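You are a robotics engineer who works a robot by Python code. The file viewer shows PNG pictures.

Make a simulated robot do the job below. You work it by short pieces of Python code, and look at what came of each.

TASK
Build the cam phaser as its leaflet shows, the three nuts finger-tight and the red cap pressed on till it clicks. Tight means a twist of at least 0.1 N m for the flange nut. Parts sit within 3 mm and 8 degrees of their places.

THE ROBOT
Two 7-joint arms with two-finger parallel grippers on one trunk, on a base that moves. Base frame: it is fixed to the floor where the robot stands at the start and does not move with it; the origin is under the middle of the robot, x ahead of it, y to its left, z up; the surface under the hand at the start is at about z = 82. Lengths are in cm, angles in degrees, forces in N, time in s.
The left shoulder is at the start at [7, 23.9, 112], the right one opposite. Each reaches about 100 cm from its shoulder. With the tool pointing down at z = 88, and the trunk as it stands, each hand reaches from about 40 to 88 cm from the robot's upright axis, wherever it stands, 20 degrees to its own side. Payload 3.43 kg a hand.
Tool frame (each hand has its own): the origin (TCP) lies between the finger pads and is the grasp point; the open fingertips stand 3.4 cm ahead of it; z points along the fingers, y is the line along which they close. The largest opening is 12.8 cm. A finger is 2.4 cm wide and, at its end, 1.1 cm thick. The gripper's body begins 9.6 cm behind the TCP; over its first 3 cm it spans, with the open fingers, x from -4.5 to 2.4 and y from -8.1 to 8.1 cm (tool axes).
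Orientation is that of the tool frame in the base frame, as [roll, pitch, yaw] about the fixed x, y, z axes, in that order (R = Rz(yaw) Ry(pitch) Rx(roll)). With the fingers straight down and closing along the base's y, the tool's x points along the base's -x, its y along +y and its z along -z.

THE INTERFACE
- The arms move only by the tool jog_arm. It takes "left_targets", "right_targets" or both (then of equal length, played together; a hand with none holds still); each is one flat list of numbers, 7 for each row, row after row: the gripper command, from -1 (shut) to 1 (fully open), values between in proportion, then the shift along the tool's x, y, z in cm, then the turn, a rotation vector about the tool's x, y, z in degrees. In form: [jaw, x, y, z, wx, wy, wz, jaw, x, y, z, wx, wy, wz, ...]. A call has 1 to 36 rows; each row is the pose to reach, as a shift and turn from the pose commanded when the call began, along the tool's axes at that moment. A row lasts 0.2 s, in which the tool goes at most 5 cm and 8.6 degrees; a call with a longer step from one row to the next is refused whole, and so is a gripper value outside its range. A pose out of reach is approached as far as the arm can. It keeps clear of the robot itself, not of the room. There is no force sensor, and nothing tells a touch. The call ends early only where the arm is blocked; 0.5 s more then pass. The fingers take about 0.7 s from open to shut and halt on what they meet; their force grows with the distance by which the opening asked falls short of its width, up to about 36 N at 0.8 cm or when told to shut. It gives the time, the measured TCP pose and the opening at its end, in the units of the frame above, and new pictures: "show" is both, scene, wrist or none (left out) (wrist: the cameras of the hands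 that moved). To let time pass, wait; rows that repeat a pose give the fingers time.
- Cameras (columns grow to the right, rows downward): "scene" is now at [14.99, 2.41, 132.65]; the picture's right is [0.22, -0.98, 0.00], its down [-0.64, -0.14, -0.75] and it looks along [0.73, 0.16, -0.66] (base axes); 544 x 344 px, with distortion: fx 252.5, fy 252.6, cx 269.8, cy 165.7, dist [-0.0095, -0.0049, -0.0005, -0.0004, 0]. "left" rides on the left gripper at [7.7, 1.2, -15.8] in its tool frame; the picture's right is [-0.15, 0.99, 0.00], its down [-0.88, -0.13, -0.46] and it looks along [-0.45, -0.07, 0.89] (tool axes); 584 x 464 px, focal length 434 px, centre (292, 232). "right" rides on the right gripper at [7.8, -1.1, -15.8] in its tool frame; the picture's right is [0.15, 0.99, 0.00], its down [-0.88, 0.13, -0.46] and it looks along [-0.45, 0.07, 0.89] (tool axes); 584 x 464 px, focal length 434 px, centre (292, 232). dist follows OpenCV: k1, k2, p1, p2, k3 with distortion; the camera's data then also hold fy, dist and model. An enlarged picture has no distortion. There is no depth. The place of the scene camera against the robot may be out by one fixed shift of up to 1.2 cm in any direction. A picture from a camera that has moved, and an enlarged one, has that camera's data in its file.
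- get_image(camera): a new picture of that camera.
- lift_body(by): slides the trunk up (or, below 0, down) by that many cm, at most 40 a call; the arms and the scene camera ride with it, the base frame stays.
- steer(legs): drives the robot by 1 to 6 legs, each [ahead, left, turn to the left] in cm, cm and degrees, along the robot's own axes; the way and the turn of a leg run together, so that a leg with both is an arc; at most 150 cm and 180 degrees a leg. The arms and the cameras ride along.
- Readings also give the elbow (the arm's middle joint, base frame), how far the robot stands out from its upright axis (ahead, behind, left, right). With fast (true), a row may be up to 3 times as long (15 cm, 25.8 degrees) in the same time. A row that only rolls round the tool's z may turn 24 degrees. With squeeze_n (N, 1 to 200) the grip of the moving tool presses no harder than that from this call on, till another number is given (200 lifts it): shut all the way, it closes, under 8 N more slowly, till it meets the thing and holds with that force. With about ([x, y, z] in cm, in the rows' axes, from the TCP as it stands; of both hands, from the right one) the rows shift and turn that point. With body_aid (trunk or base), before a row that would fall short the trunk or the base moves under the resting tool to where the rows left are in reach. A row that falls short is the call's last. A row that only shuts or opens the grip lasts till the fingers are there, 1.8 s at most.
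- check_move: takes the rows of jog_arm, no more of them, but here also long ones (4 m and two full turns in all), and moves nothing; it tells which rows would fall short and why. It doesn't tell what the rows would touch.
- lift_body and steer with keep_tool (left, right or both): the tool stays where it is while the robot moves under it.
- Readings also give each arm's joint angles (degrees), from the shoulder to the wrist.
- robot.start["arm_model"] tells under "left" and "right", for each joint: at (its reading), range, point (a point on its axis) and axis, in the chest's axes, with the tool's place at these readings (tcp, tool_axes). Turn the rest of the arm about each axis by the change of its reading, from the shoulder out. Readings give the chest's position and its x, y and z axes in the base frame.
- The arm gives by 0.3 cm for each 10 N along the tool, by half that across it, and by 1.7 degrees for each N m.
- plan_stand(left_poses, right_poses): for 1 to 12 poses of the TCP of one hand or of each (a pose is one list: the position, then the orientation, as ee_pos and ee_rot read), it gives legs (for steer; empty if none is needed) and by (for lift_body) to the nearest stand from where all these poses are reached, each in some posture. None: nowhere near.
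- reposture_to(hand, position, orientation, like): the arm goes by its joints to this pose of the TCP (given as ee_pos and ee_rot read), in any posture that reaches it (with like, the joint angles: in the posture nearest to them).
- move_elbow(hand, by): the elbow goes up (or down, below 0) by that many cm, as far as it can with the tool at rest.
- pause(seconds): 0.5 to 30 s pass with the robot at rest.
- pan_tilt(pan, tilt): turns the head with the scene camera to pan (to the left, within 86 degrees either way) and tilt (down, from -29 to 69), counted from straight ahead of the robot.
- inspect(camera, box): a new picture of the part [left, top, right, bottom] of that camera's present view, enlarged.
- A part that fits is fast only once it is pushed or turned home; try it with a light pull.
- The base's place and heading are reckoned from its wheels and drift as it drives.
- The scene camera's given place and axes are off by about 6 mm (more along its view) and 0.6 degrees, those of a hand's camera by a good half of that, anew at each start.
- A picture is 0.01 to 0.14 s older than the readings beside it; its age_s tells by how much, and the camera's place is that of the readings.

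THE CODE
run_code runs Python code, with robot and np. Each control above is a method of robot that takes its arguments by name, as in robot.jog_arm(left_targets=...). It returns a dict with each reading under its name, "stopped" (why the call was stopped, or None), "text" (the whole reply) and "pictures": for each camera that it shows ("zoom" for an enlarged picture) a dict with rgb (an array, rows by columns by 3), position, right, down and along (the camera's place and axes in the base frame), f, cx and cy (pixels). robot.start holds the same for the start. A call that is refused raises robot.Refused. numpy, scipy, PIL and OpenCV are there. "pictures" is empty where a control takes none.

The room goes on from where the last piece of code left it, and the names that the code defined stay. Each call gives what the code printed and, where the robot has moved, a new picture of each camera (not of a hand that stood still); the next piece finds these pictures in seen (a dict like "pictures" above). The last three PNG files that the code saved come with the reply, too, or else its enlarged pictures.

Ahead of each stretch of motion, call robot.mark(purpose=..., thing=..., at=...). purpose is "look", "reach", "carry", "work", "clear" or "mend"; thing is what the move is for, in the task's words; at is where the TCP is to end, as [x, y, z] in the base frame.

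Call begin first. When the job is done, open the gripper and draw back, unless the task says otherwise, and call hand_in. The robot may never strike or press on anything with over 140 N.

Request:
begin()

```text
The code runs in /workdir/runs/start0.
clock: 0.0
left_ee_pos: [42.96, 48.23, 112.36]
left_ee_rot: [-180.0, 0.0, -179.9]
left_gripper_width: 12.79
left_joint angles: [-2.3, 120.8, 15.7, 111.1, 123.0, -89.7, 26.0]
left_elbow: [11.18, 60.49, 134.55]
right_ee_pos: [51.33, 10.11, 119.81]
right_ee_rot: [180.0, -0.1, 180.0]
right_gripper_width: 12.79
right_joint angles: [112.5, -0.4, -69.6, 78.4, -70.4, 112.9, -93.1]
right_elbow: [46.09, -20.37, 129.41]
trunk travel left (down, up): [-60.0, 34.0]
robot x, y, heading: [-0.04, -0.09, 0.2]
stands out: [56.9, 29.9, 69.2, 30.4]
chest position: [0.33, 0.2, 111.87]
chest axes: [[1.0, 0.0, -0.0033], [0.0, 1.0, -0.0022], [0.0033, 0.0022, 1.0]]
head pan, tilt: [12.5, 41.0]
at 0 s; pictures: scene, right, left
```

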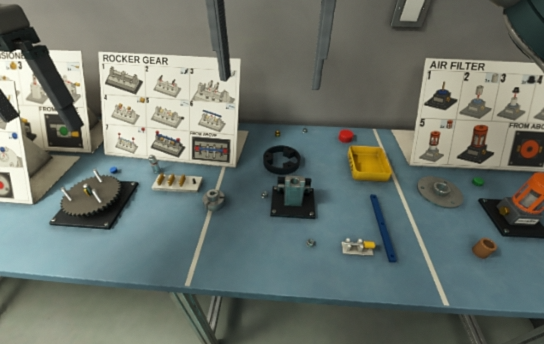

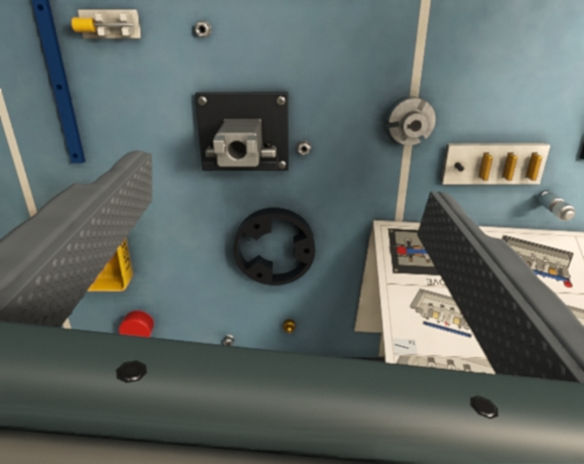

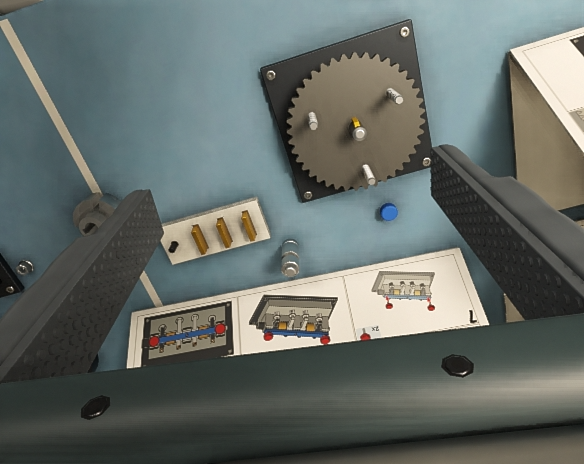

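```python
import json
print({k:(v if k not in('pictures','text') else None) for k,v in robot.start.items()})
for k,p in robot.start['pictures'].items():
    print(k,{a:(b if a!='rgb' else b.shape) for a,b in p.items()})
r=robot.inspect(camera='scene',box=[0,30,136,230])
r=robot.inspect(camera='scene',box=[80,40,260,220])
```

```text
{'stopped': None, 'text': None, 'clock': 0.0, 'left_ee_pos': [42.96, 48.23, 112.36], 'left_ee_rot': [-180.0, 0.0, -179.9], 'left_gripper_width': 12.79, 'left_joint angles': [-2.3, 120.8, 15.7, 111.1, 123.0, -89.7, 26.0], 'left_elbow': [11.18, 60.49, 134.55], 'right_ee_pos': [51.33, 10.11, 119.81], 'right_ee_rot': [180.0, -0.1, 180.0], 'right_gripper_width': 12.79, 'right_joint angles': [112.5, -0.4, -69.6, 78.4, -70.4, 112.9, -93.1], 'right_elbow': [46.09, -20.37, 129.41], 'trunk travel left (down, up)': [-60.0, 34.0], 'robot x, y, heading': [-0.04, -0.09, 0.2], 'stands out': [56.9, 29.9, 69.2, 30.4], 'chest position': [0.33, 0.2, 111.87], 'chest axes': [[1.0, 0.0, -0.0033], [0.0, 1.0, -0.0022], [0.0033, 0.0022, 1.0]], 'head pan, tilt': [12.5, 41.0], 'pictures': None, 'arm_model': {'left': {'at': [-2.25, 120.8, 15.68, 111.08, 123.03, -89.75, 26.05], 'range': [[-66.0, 170.0], [-23.0, 147.0], [-147.0, 147.0], [2.0, 144.0], [-164.0, 164.0], [-115.0, 115.0], [-172.0, 172.0]], 'point': [[6.63, 16.09, 0.09], [6.63, 23.7, 0.11], [6.87, 34.73, 6.71], [10.59, 60.0, 22.75], [21.47, 57.73, 24.54], [42.04, 47.7, 24.52], [42.08, 47.72, 19.02]], 'axis': [[0.0, -1.0, -0.0022], [0.9993, 0.0001, -0.0361], [-0.0185, -0.8579, -0.5135], [0.2403, 0.4947, -0.8352], [-0.8989, 0.4381, 0.0009], [-0.4381, -0.8989, -0.0059], [-0.0058, -0.0038, 1.0]], 'slides': [False, False, False, False, False, False, False], 'tcp': [42.18, 47.79, 0.92], 'tool_axes': [[-1.0, -0.0011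, -0.0058], [-0.0012, 1.0, 0.0037], [0.0058, 0.0038, -1.0]]}, 'right': {'at': [112.52, -0.37, -69.58, 78.44, -70.39, 112.87, -93.09], 'range': [[-66.0, 170.0], [-23.0, 147.0], [-147.0, 147.0], [2.0, 144.0], [-164.0, 164.0], [-115.0, 115.0], [-172.0, 172.0]], 'point': [[6.63, -16.57, 0.02], [6.63, -24.19, 0.01], [18.49, -24.11, 4.97], [45.69, -20.89, 17.59], [49.25, -11.59, 22.84], [50.33, 9.44, 31.82], [50.36, 9.46, 26.32]], 'axis': [[0.0, -1.0, -0.0022], [0.386, 0.002, -0.9225], [0.9225, 0.0057, 0.386], [-0.3596, -0.3508, 0.8647], [0.0474, 0.9186, 0.3924], [-0.9985, 0.0538, -0.0053], [0.0055, 0.0037, -1.0]], 'slides': [False, False, False, False, False, False, False], 'tcp': [50.46, 9.53, 8.22], 'tool_axes': [[-1.0, 0.0, -0.0055], [-0.0001, 1.0, 0.0037], [0.0055, 0.0037, -1.0]]}}}
scene {'position': array([ 14.99,   2.41, 132.65]), 'right': array([ 0.2165, -0.9763,  0.0014]), 'down': array([-0.6426, -0.1436, -0.7526]), 'along': array([ 0.735 ,  0.162 , -0.6584]), 'f': 252.5, 'cx': 269.8, 'cy': 165.7, 'fy': 252.6, 'dist': array([-0.0095, -0.0049, -0.0005, -0.0004,  0.    ]), 'model': 'radial', 'age_s': 0.013, 'rgb': (344, 544, 3)}
right {'position': array([ 43.44,   8.94, 135.6 ]), 'right': array([-0.1465,  0.9892, -0.0015]), 'down': array([0.8812, 0.1312, 0.4542]), 'along': array([ 0.4495,  0.0653, -0.8909]), 'f': 433.8, 'cx': 292.0, 'cy': 232.0, 'age_s': 0.041, 'rgb': (464, 584, 3)}
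left {'position': array([ 35.21,  49.48, 128.07]), 'right': array([ 0.1454,  0.9894, -0.0024]), 'down': array([ 0.8812, -0.1284,  0.4548]), 'along': array([ 0.4497, -0.0682, -0.8905]), 'f': 433.8, 'cx': 292.0, 'cy': 232.0, 'age_s': 0.032, 'rgb': (464, 584, 3)}
at 0 s; pictures: 002_zoom.png, 003_zoom.png
```

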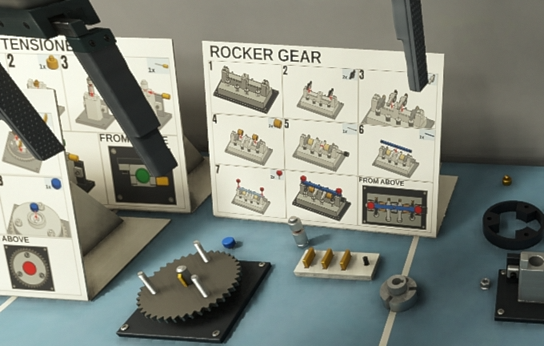

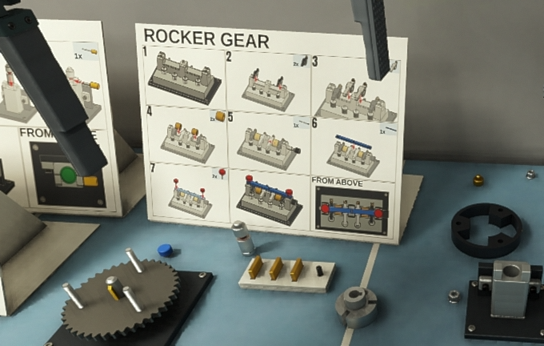

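```python
robot.mark(purpose='look',thing='cam phaser leaflet',at=[42.96,48.23,112.36])
r=robot.pan_tilt(pan=52,tilt=33)
print(r['text'])
```

```text
clock: 1.5
left_ee_pos: [43.01, 48.22, 112.33]
left_ee_rot: [-179.9, -0.1, -179.9]
left_gripper_width: 12.79
left_joint angles: [-2.4, 120.8, 15.7, 111.0, 123.1, -89.7, 26.0]
left_elbow: [11.06, 60.27, 134.59]
right_ee_pos: [51.29, 10.09, 119.82]
right_ee_rot: [-179.9, -0.1, 180.0]
right_gripper_width: 12.79
right_joint angles: [112.5, -0.4, -69.6, 78.4, -70.3, 112.9, -93.0]
right_elbow: [46.09, -20.37, 129.41]
trunk travel left (down, up): [-60.0, 34.0]
robot x, y, heading: [-0.04, -0.09, 0.2]
stands out: [56.9, 29.9, 69.2, 30.4]
chest position: [0.33, 0.2, 111.87]
chest axes: [[1.0, 0.0, -0.0033], [0.0, 1.0, -0.0022], [0.0033, 0.0022, 1.0]]
head pan, tilt: [52.0, 33.1]
at 1 s; pictures: scene
```

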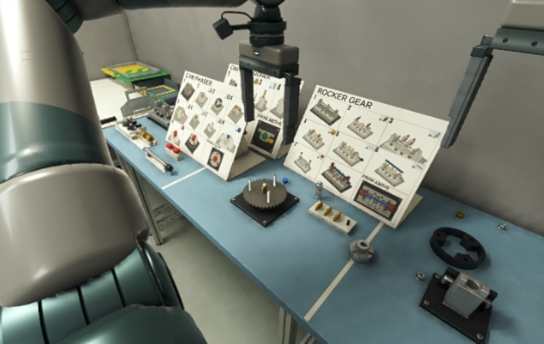

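```python
from PIL import Image
import cv2
def save(p,name,scale=1):
    im=Image.fromarray(p['rgb'] if isinstance(p,dict) else p)
    if scale!=1: im=im.resize((int(im.width*scale),int(im.height*scale)),Image.LANCZOS)
    im.save(name)
def zoom(cam,box,name=None,scale=2):
    r=robot.inspect(camera=cam,box=box)
    p=r['pictures']['zoom']
    if name: save(p,name,scale)
    return p
z1=zoom('scene',[155,65,255,185],'a.png',3)
print(z1['rgb'].shape,{a:b for a,b in z1.items() if a!='rgb'})
z2=zoom('scene',[165,68,245,125],'b.png',2.5)
z3=zoom('scene',[165,120,245,180],'c.png',2.5)
```

```text
(346, 544, 3) {'position': array([ 11.85,   8.49, 134.04]), 'right': array([ 0.7878, -0.616 , -0.0012]), 'down': array([-0.3389, -0.4317, -0.8359]), 'along': array([ 0.5144,  0.659 , -0.5488]), 'f': 725.6, 'cx': 458.5, 'cy': 290.0, 'age_s': 0.014}
at 1 s; pictures: a.png, b.png, c.png
```

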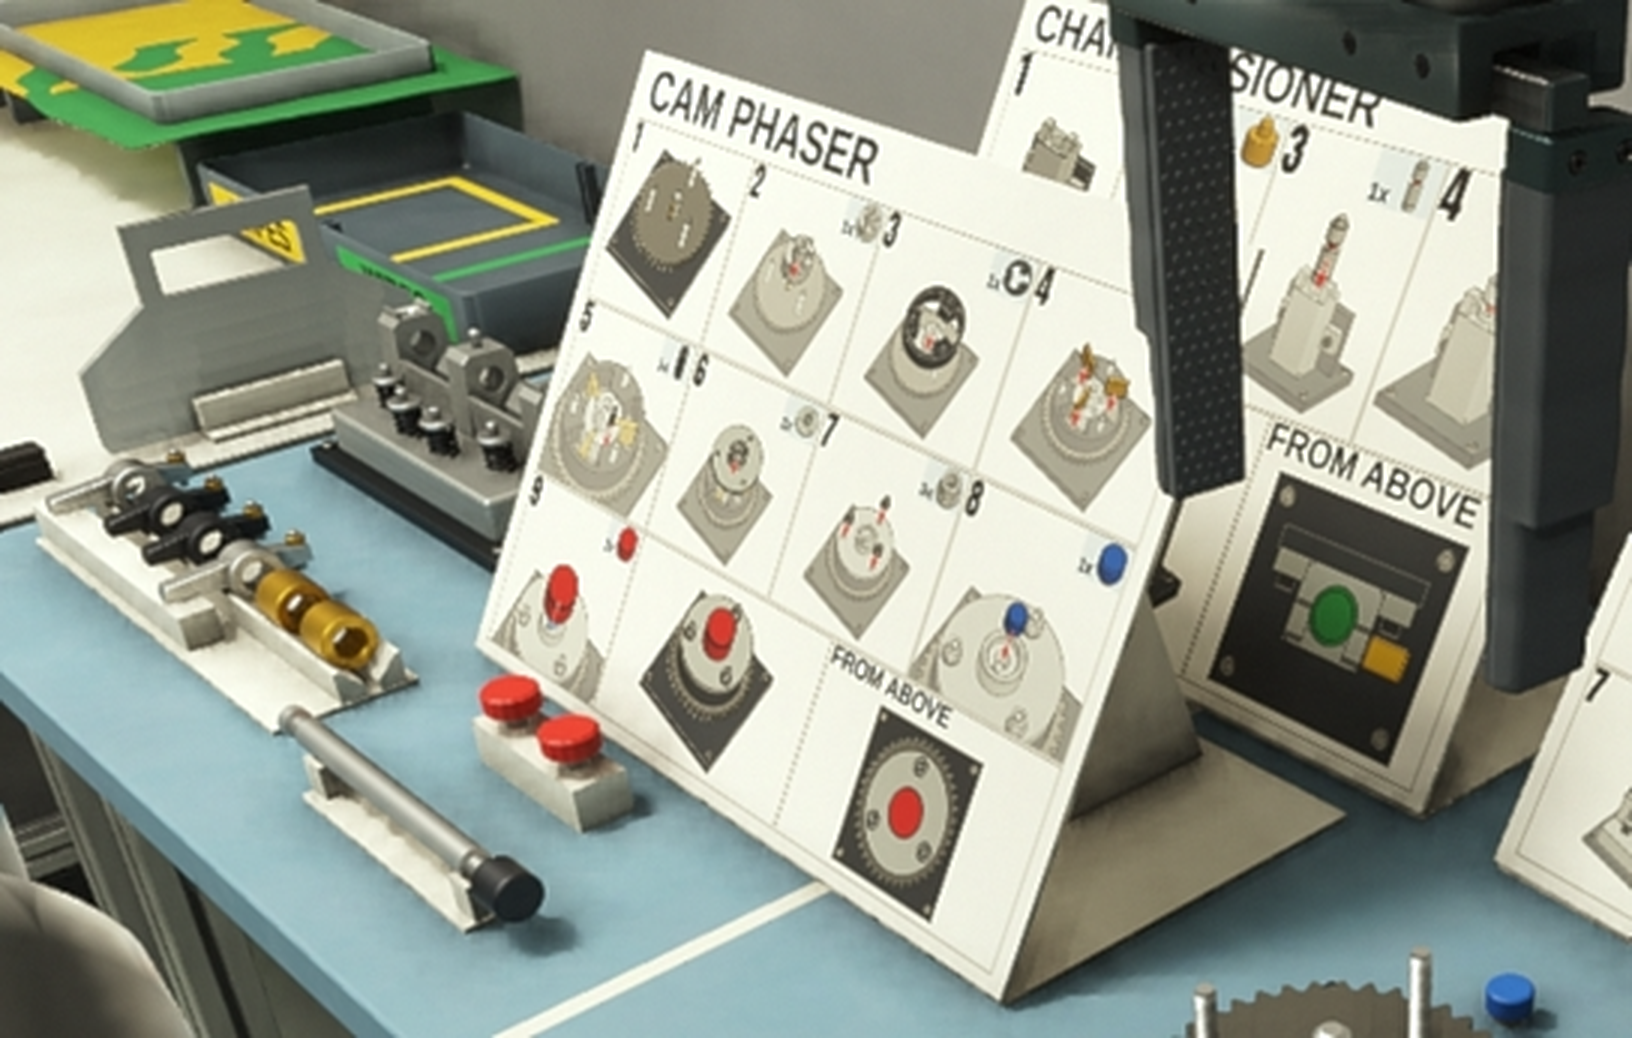

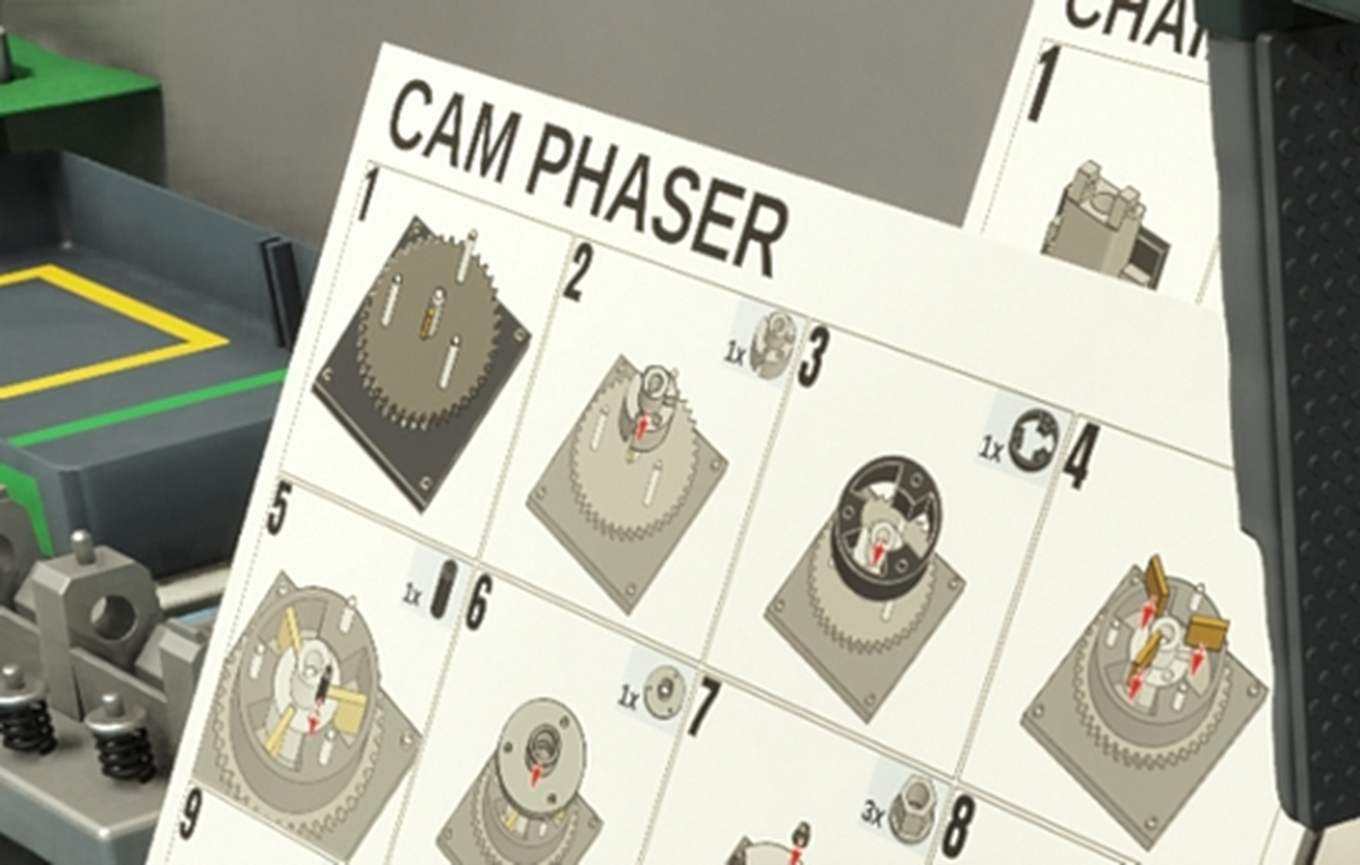

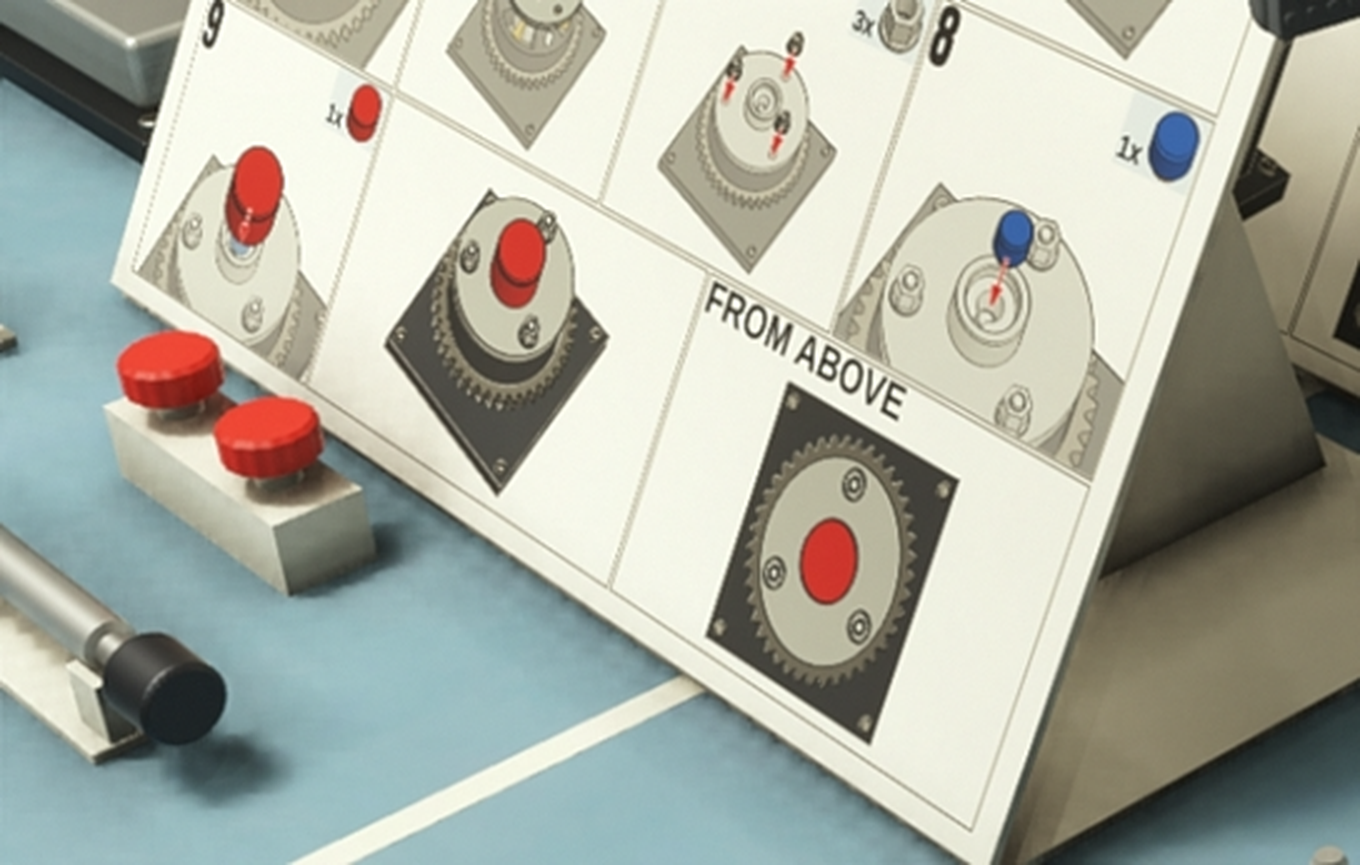

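```python
# undistorted normalised coords
def norm_from(p,uv):
    uv=np.array(uv,float).reshape(-1,2)
    if 'dist' in p:
        K=np.array([[p['f'],0,p['cx']],[0,p.get('fy',p['f']),p['cy']],[0,0,1]])
        return cv2.undistortPoints(uv.reshape(-1,1,2),K,np.array(p['dist'])).reshape(-1,2)
    return (uv-[p['cx'],p['cy']])/p['f']
def ray(p,uv):
    n=norm_from(p,uv)
    d=n[:,:1]*p['right']+n[:,1:2]*p['down']+p['along']
    return d/np.linalg.norm(d,axis=1,keepdims=True)
def onz(p,uv,z):
    d=ray(p,uv); t=(z-p['position'][2])/d[:,2]
    o=p['position']+d*t[:,None]
    return o[0] if len(o)==1 else o
def proj(p,X):
    X=np.array(X,float).reshape(-1,3)-p['position']
    x=X@p['right']/(X@p['along']); y=X@p['down']/(X@p['along'])
    if 'dist' in p:
        k1,k2,p1,p2,k3=p['dist']; r2=x*x+y*y; s=1+k1*r2+k2*r2*r2+k3*r2**3
        x,y=x*s+2*p1*x*y+p2*(r2+2*x*x), y*s+p1*(r2+2*y*y)+2*p2*x*y
    return np.stack([p['f']*x+p['cx'],p.get('fy',p['f'])*y+p['cy']],1)
# leaflet corners in z1 (3x scale)
c=np.array([[646,50],[1235,250],[1003,1003],[476,645]])/3
print(onz(z1,c[2],82),onz(z1,c[3],82))
tiles=[]
for bx in ([165,68,245,118],[165,100,245,150],[165,128,245,178]):
    tiles.append(zoom('scene',bx))
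    print(tiles[-1]['f'])
# plane from bottom edge and a tilt fit
A=onz(z1,c[3],82);B=onz(z1,c[2],82)
e1=(B-A)/np.linalg.norm(B-A); nh=np.array([-e1[1],e1[0],0]); 
best=None
for tilt in np.arange(0,45,0.25):
    e2=np.array([0,0,1.])*np.cos(np.radians(tilt))+nh*np.sin(np.radians(tilt))
    n=np.cross(e1,e2); d=ray(z1,c[0])[0]; t=((A-z1['position'])@n)/(d@n); P=z1['position']+d*t
    err=abs((P-A)@e1)
    if best is None or err<best[0]: best=(err,tilt,e2,(P-A)@e2)
print(best,np.linalg.norm(B-A))
e2=best[2];H=best[3];W=np.linalg.norm(B-A)
s=55
uu,vv=np.meshgrid(np.arange(0,W*s)/s,H-np.arange(0,H*s)/s)
P=A+uu[...,None]*e1+vv[...,None]*e2
out=np.zeros(uu.shape+(3,),np.uint8)
for t in [z1]+tiles:
    q=proj(t,P.reshape(-1,3)).reshape(uu.shape+(2,)).astype(np.float32)
    im=cv2.remap(t['rgb'],q[...,0],q[...,1],cv2.INTER_CUBIC)
    m=(q[...,0]>1)&(q[...,0]<t['rgb'].shape[1]-2)&(q[...,1]>1)&(q[...,1]<t['rgb'].shape[0]-2)
    out[m]=im[m]
save(out,'a.png')
```

```text
[42.99440232 72.53778226 82.        ] [ 37.07485188 116.44109188  82.        ]
1712.0
1713.8
1713.8
(np.float64(0.08887449674370325), np.float64(29.5), array([0.48800766, 0.06579882, 0.8703557 ]), np.float64(31.107882495423866)) 44.30058320936723
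at 1 s; pictures: none, as the robot has not moved
```

View /workdir/runs/start0/a.png

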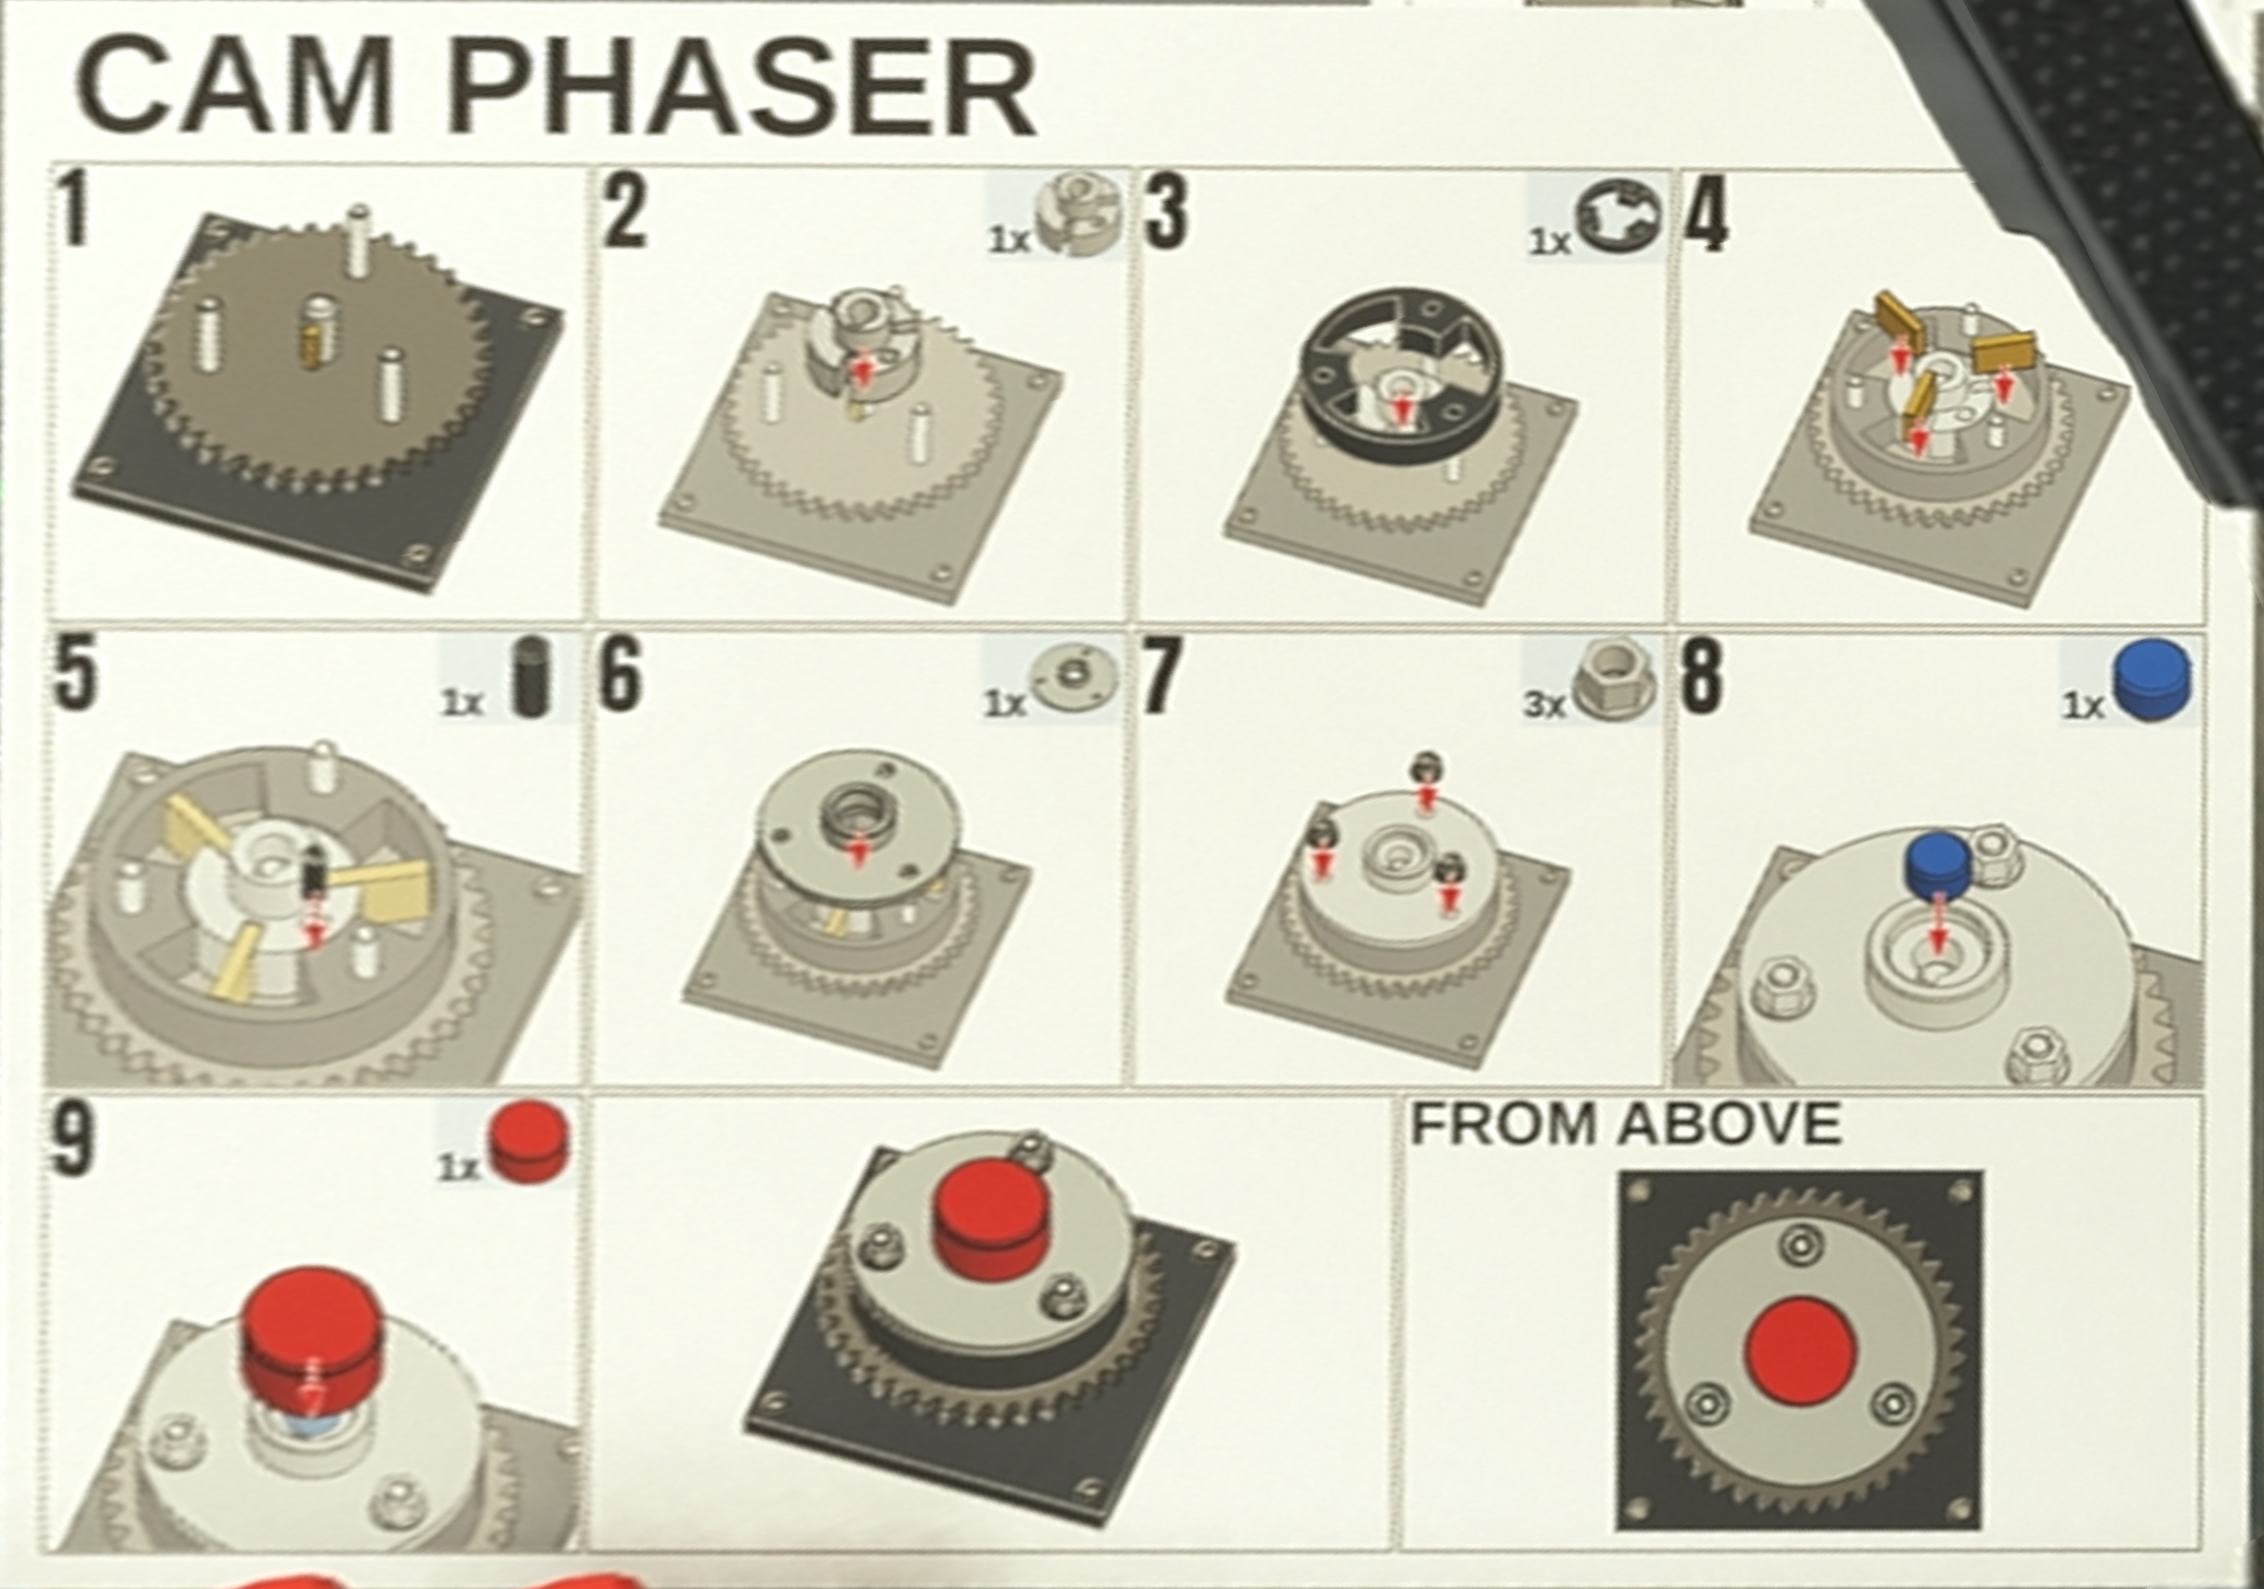

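```python
cnt=[0]
def show(p,scale=2,tag='v'):
    cnt[0]+=1
    n=f'{tag}{cnt[0]:03d}.png'
    save(p,n,scale); return n
def zoom(cam,box,scale=None):
    r=robot.inspect(camera=cam,box=[float(b) for b in box])
    p=r['pictures']['zoom']
    if scale: print(show(p,scale))
    return p
L0=robot.get_image(camera='left')['pictures']['left']
R0=robot.get_image(camera='right')['pictures']['right']
Lb=zoom('left',[255,15,455,215],2)
Lh=zoom('left',[150,180,320,290],2)
Rr=zoom('right',[370,80,560,200],2)
```

```text
v001.png
v002.png
v003.png
at 1 s; pictures: v001.png, v002.png, v003.png
```

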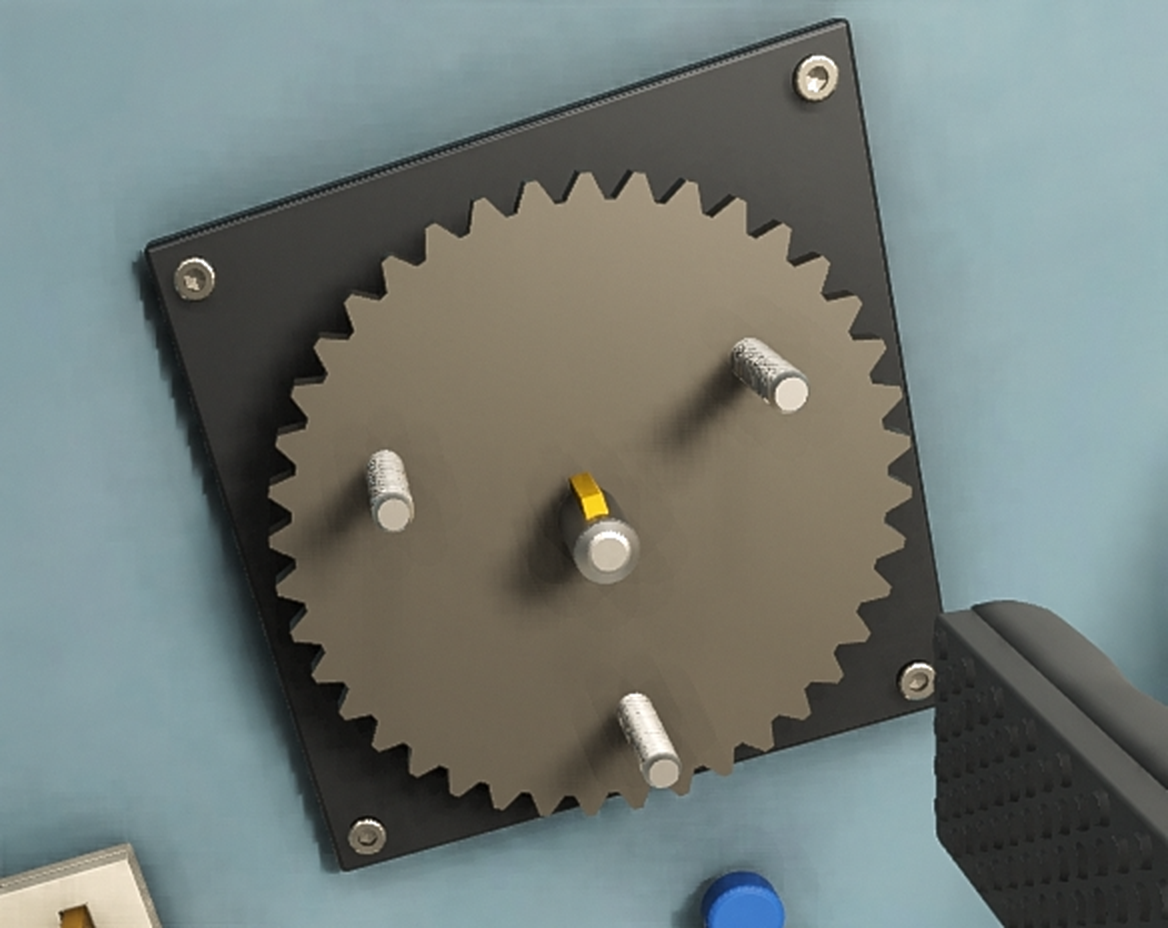

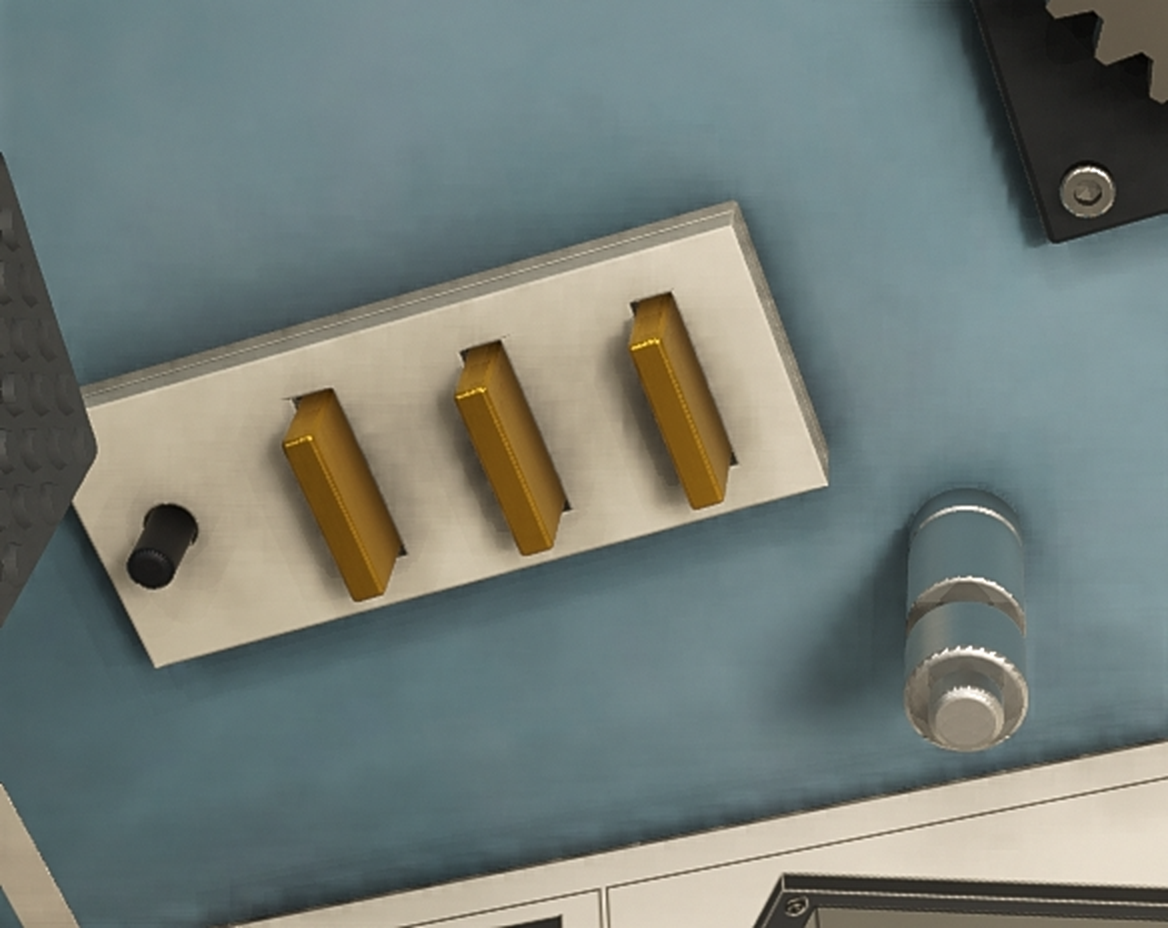

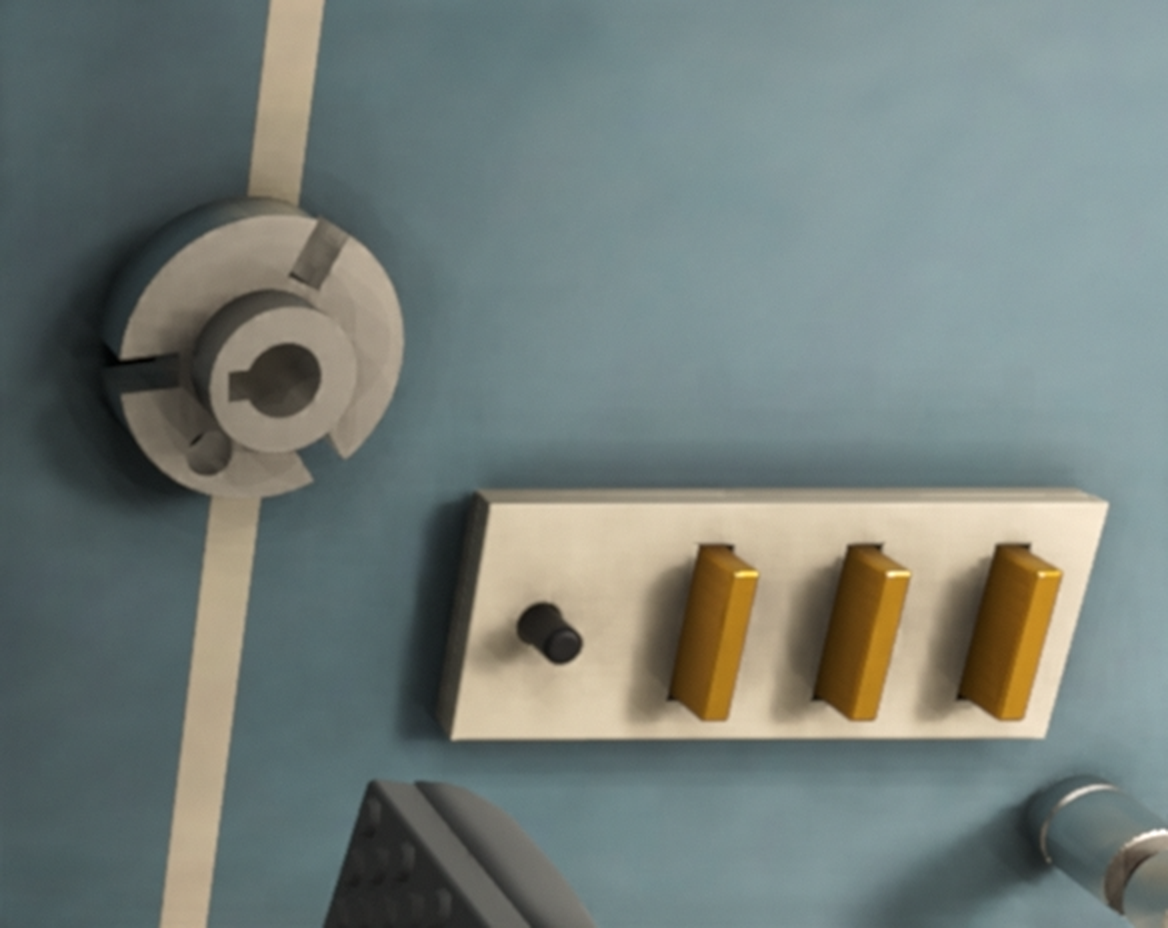

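```python
Rh=zoom('right',[215,195,335,295],2)
Rn=zoom('right',[100,290,320,360],2)
Rm=zoom('right',[170,10,330,170],2)
```

```text
v004.png
v005.png
v006.png
at 1 s; pictures: v004.png, v005.png, v006.png
```

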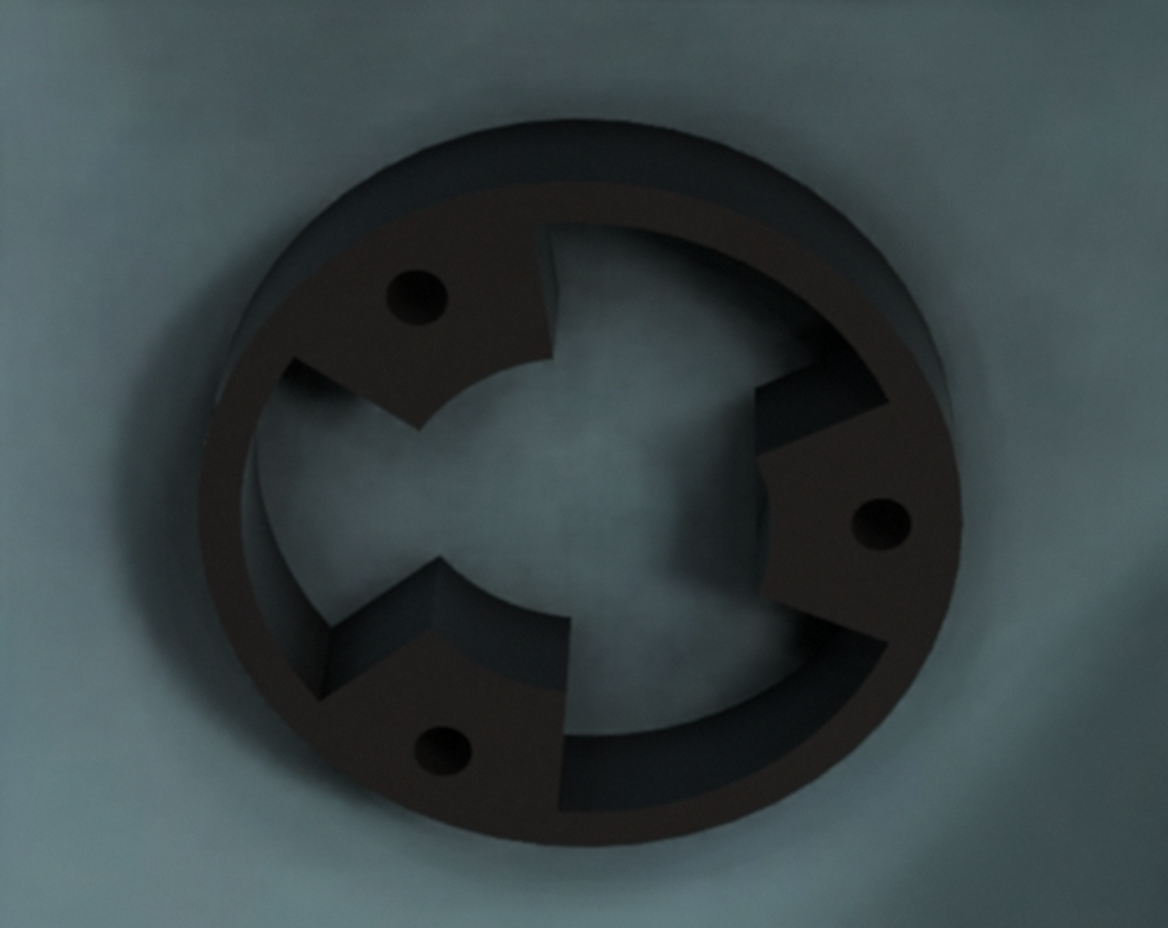

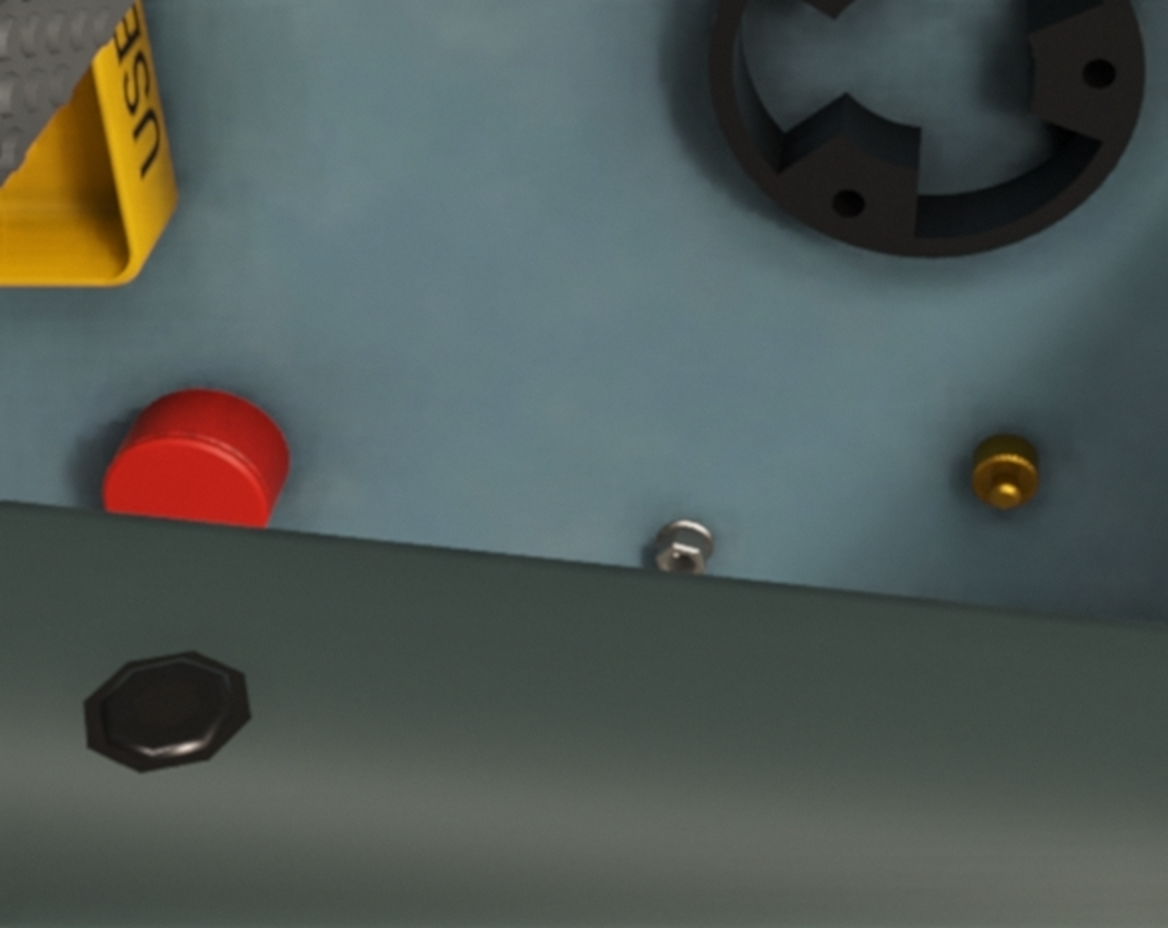

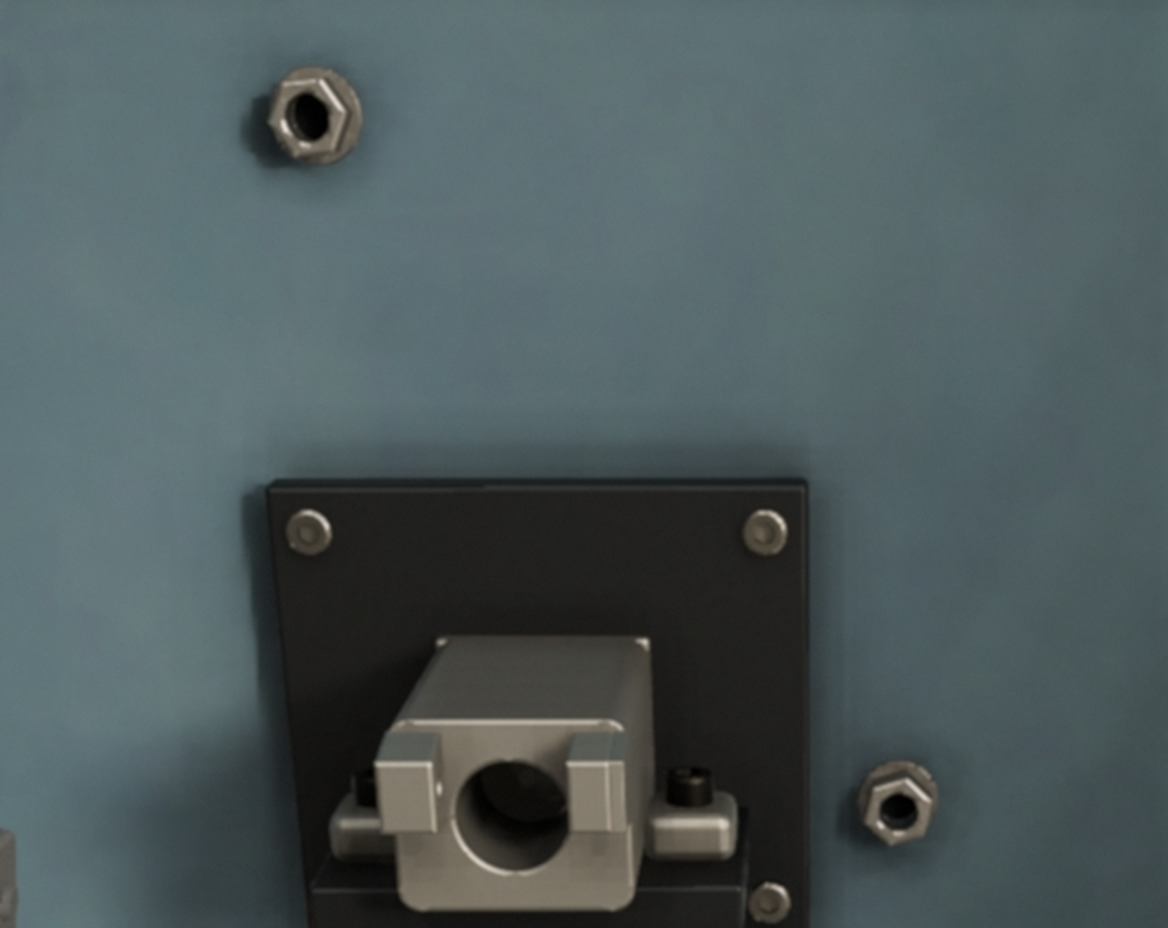

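```python
S1=robot.get_image(camera='scene')['pictures']['scene']
Sb1=zoom('scene',[222,160,312,230])
Sh1=zoom('scene',[300,175,390,270])
robot.mark(purpose='look',thing='cover and other parts',at=[51.3,10.1,119.8])
r=robot.pan_tilt(pan=-22,tilt=38)
S2=r['pictures']['scene']
```

```text
at 3 s; pictures: scene, 021_zoom.png, 022_zoom.png
```

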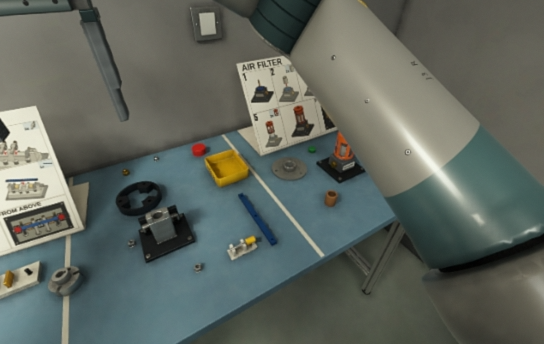

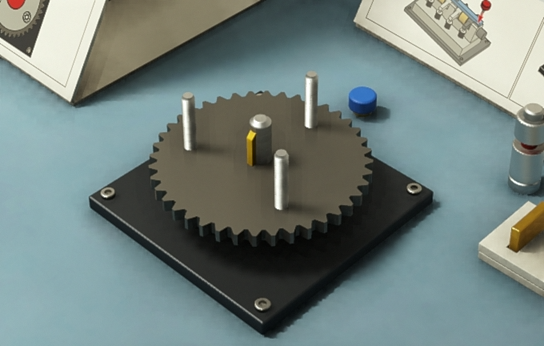

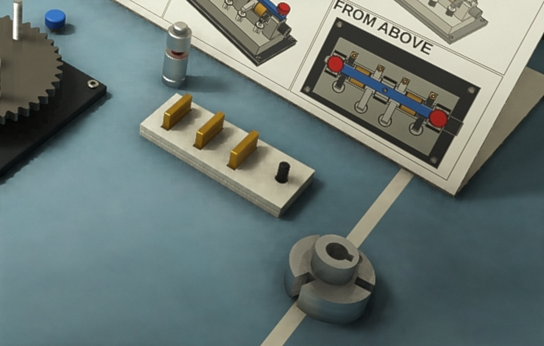

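```python
Sc=zoom('scene',[250,138,340,196],2)
Sd=zoom('scene',[105,135,255,230],2)
Se=zoom('scene',[100,190,280,290],2)
```

```text
v007.png
v008.png
v009.png
at 3 s; pictures: v007.png, v008.png, v009.png
```

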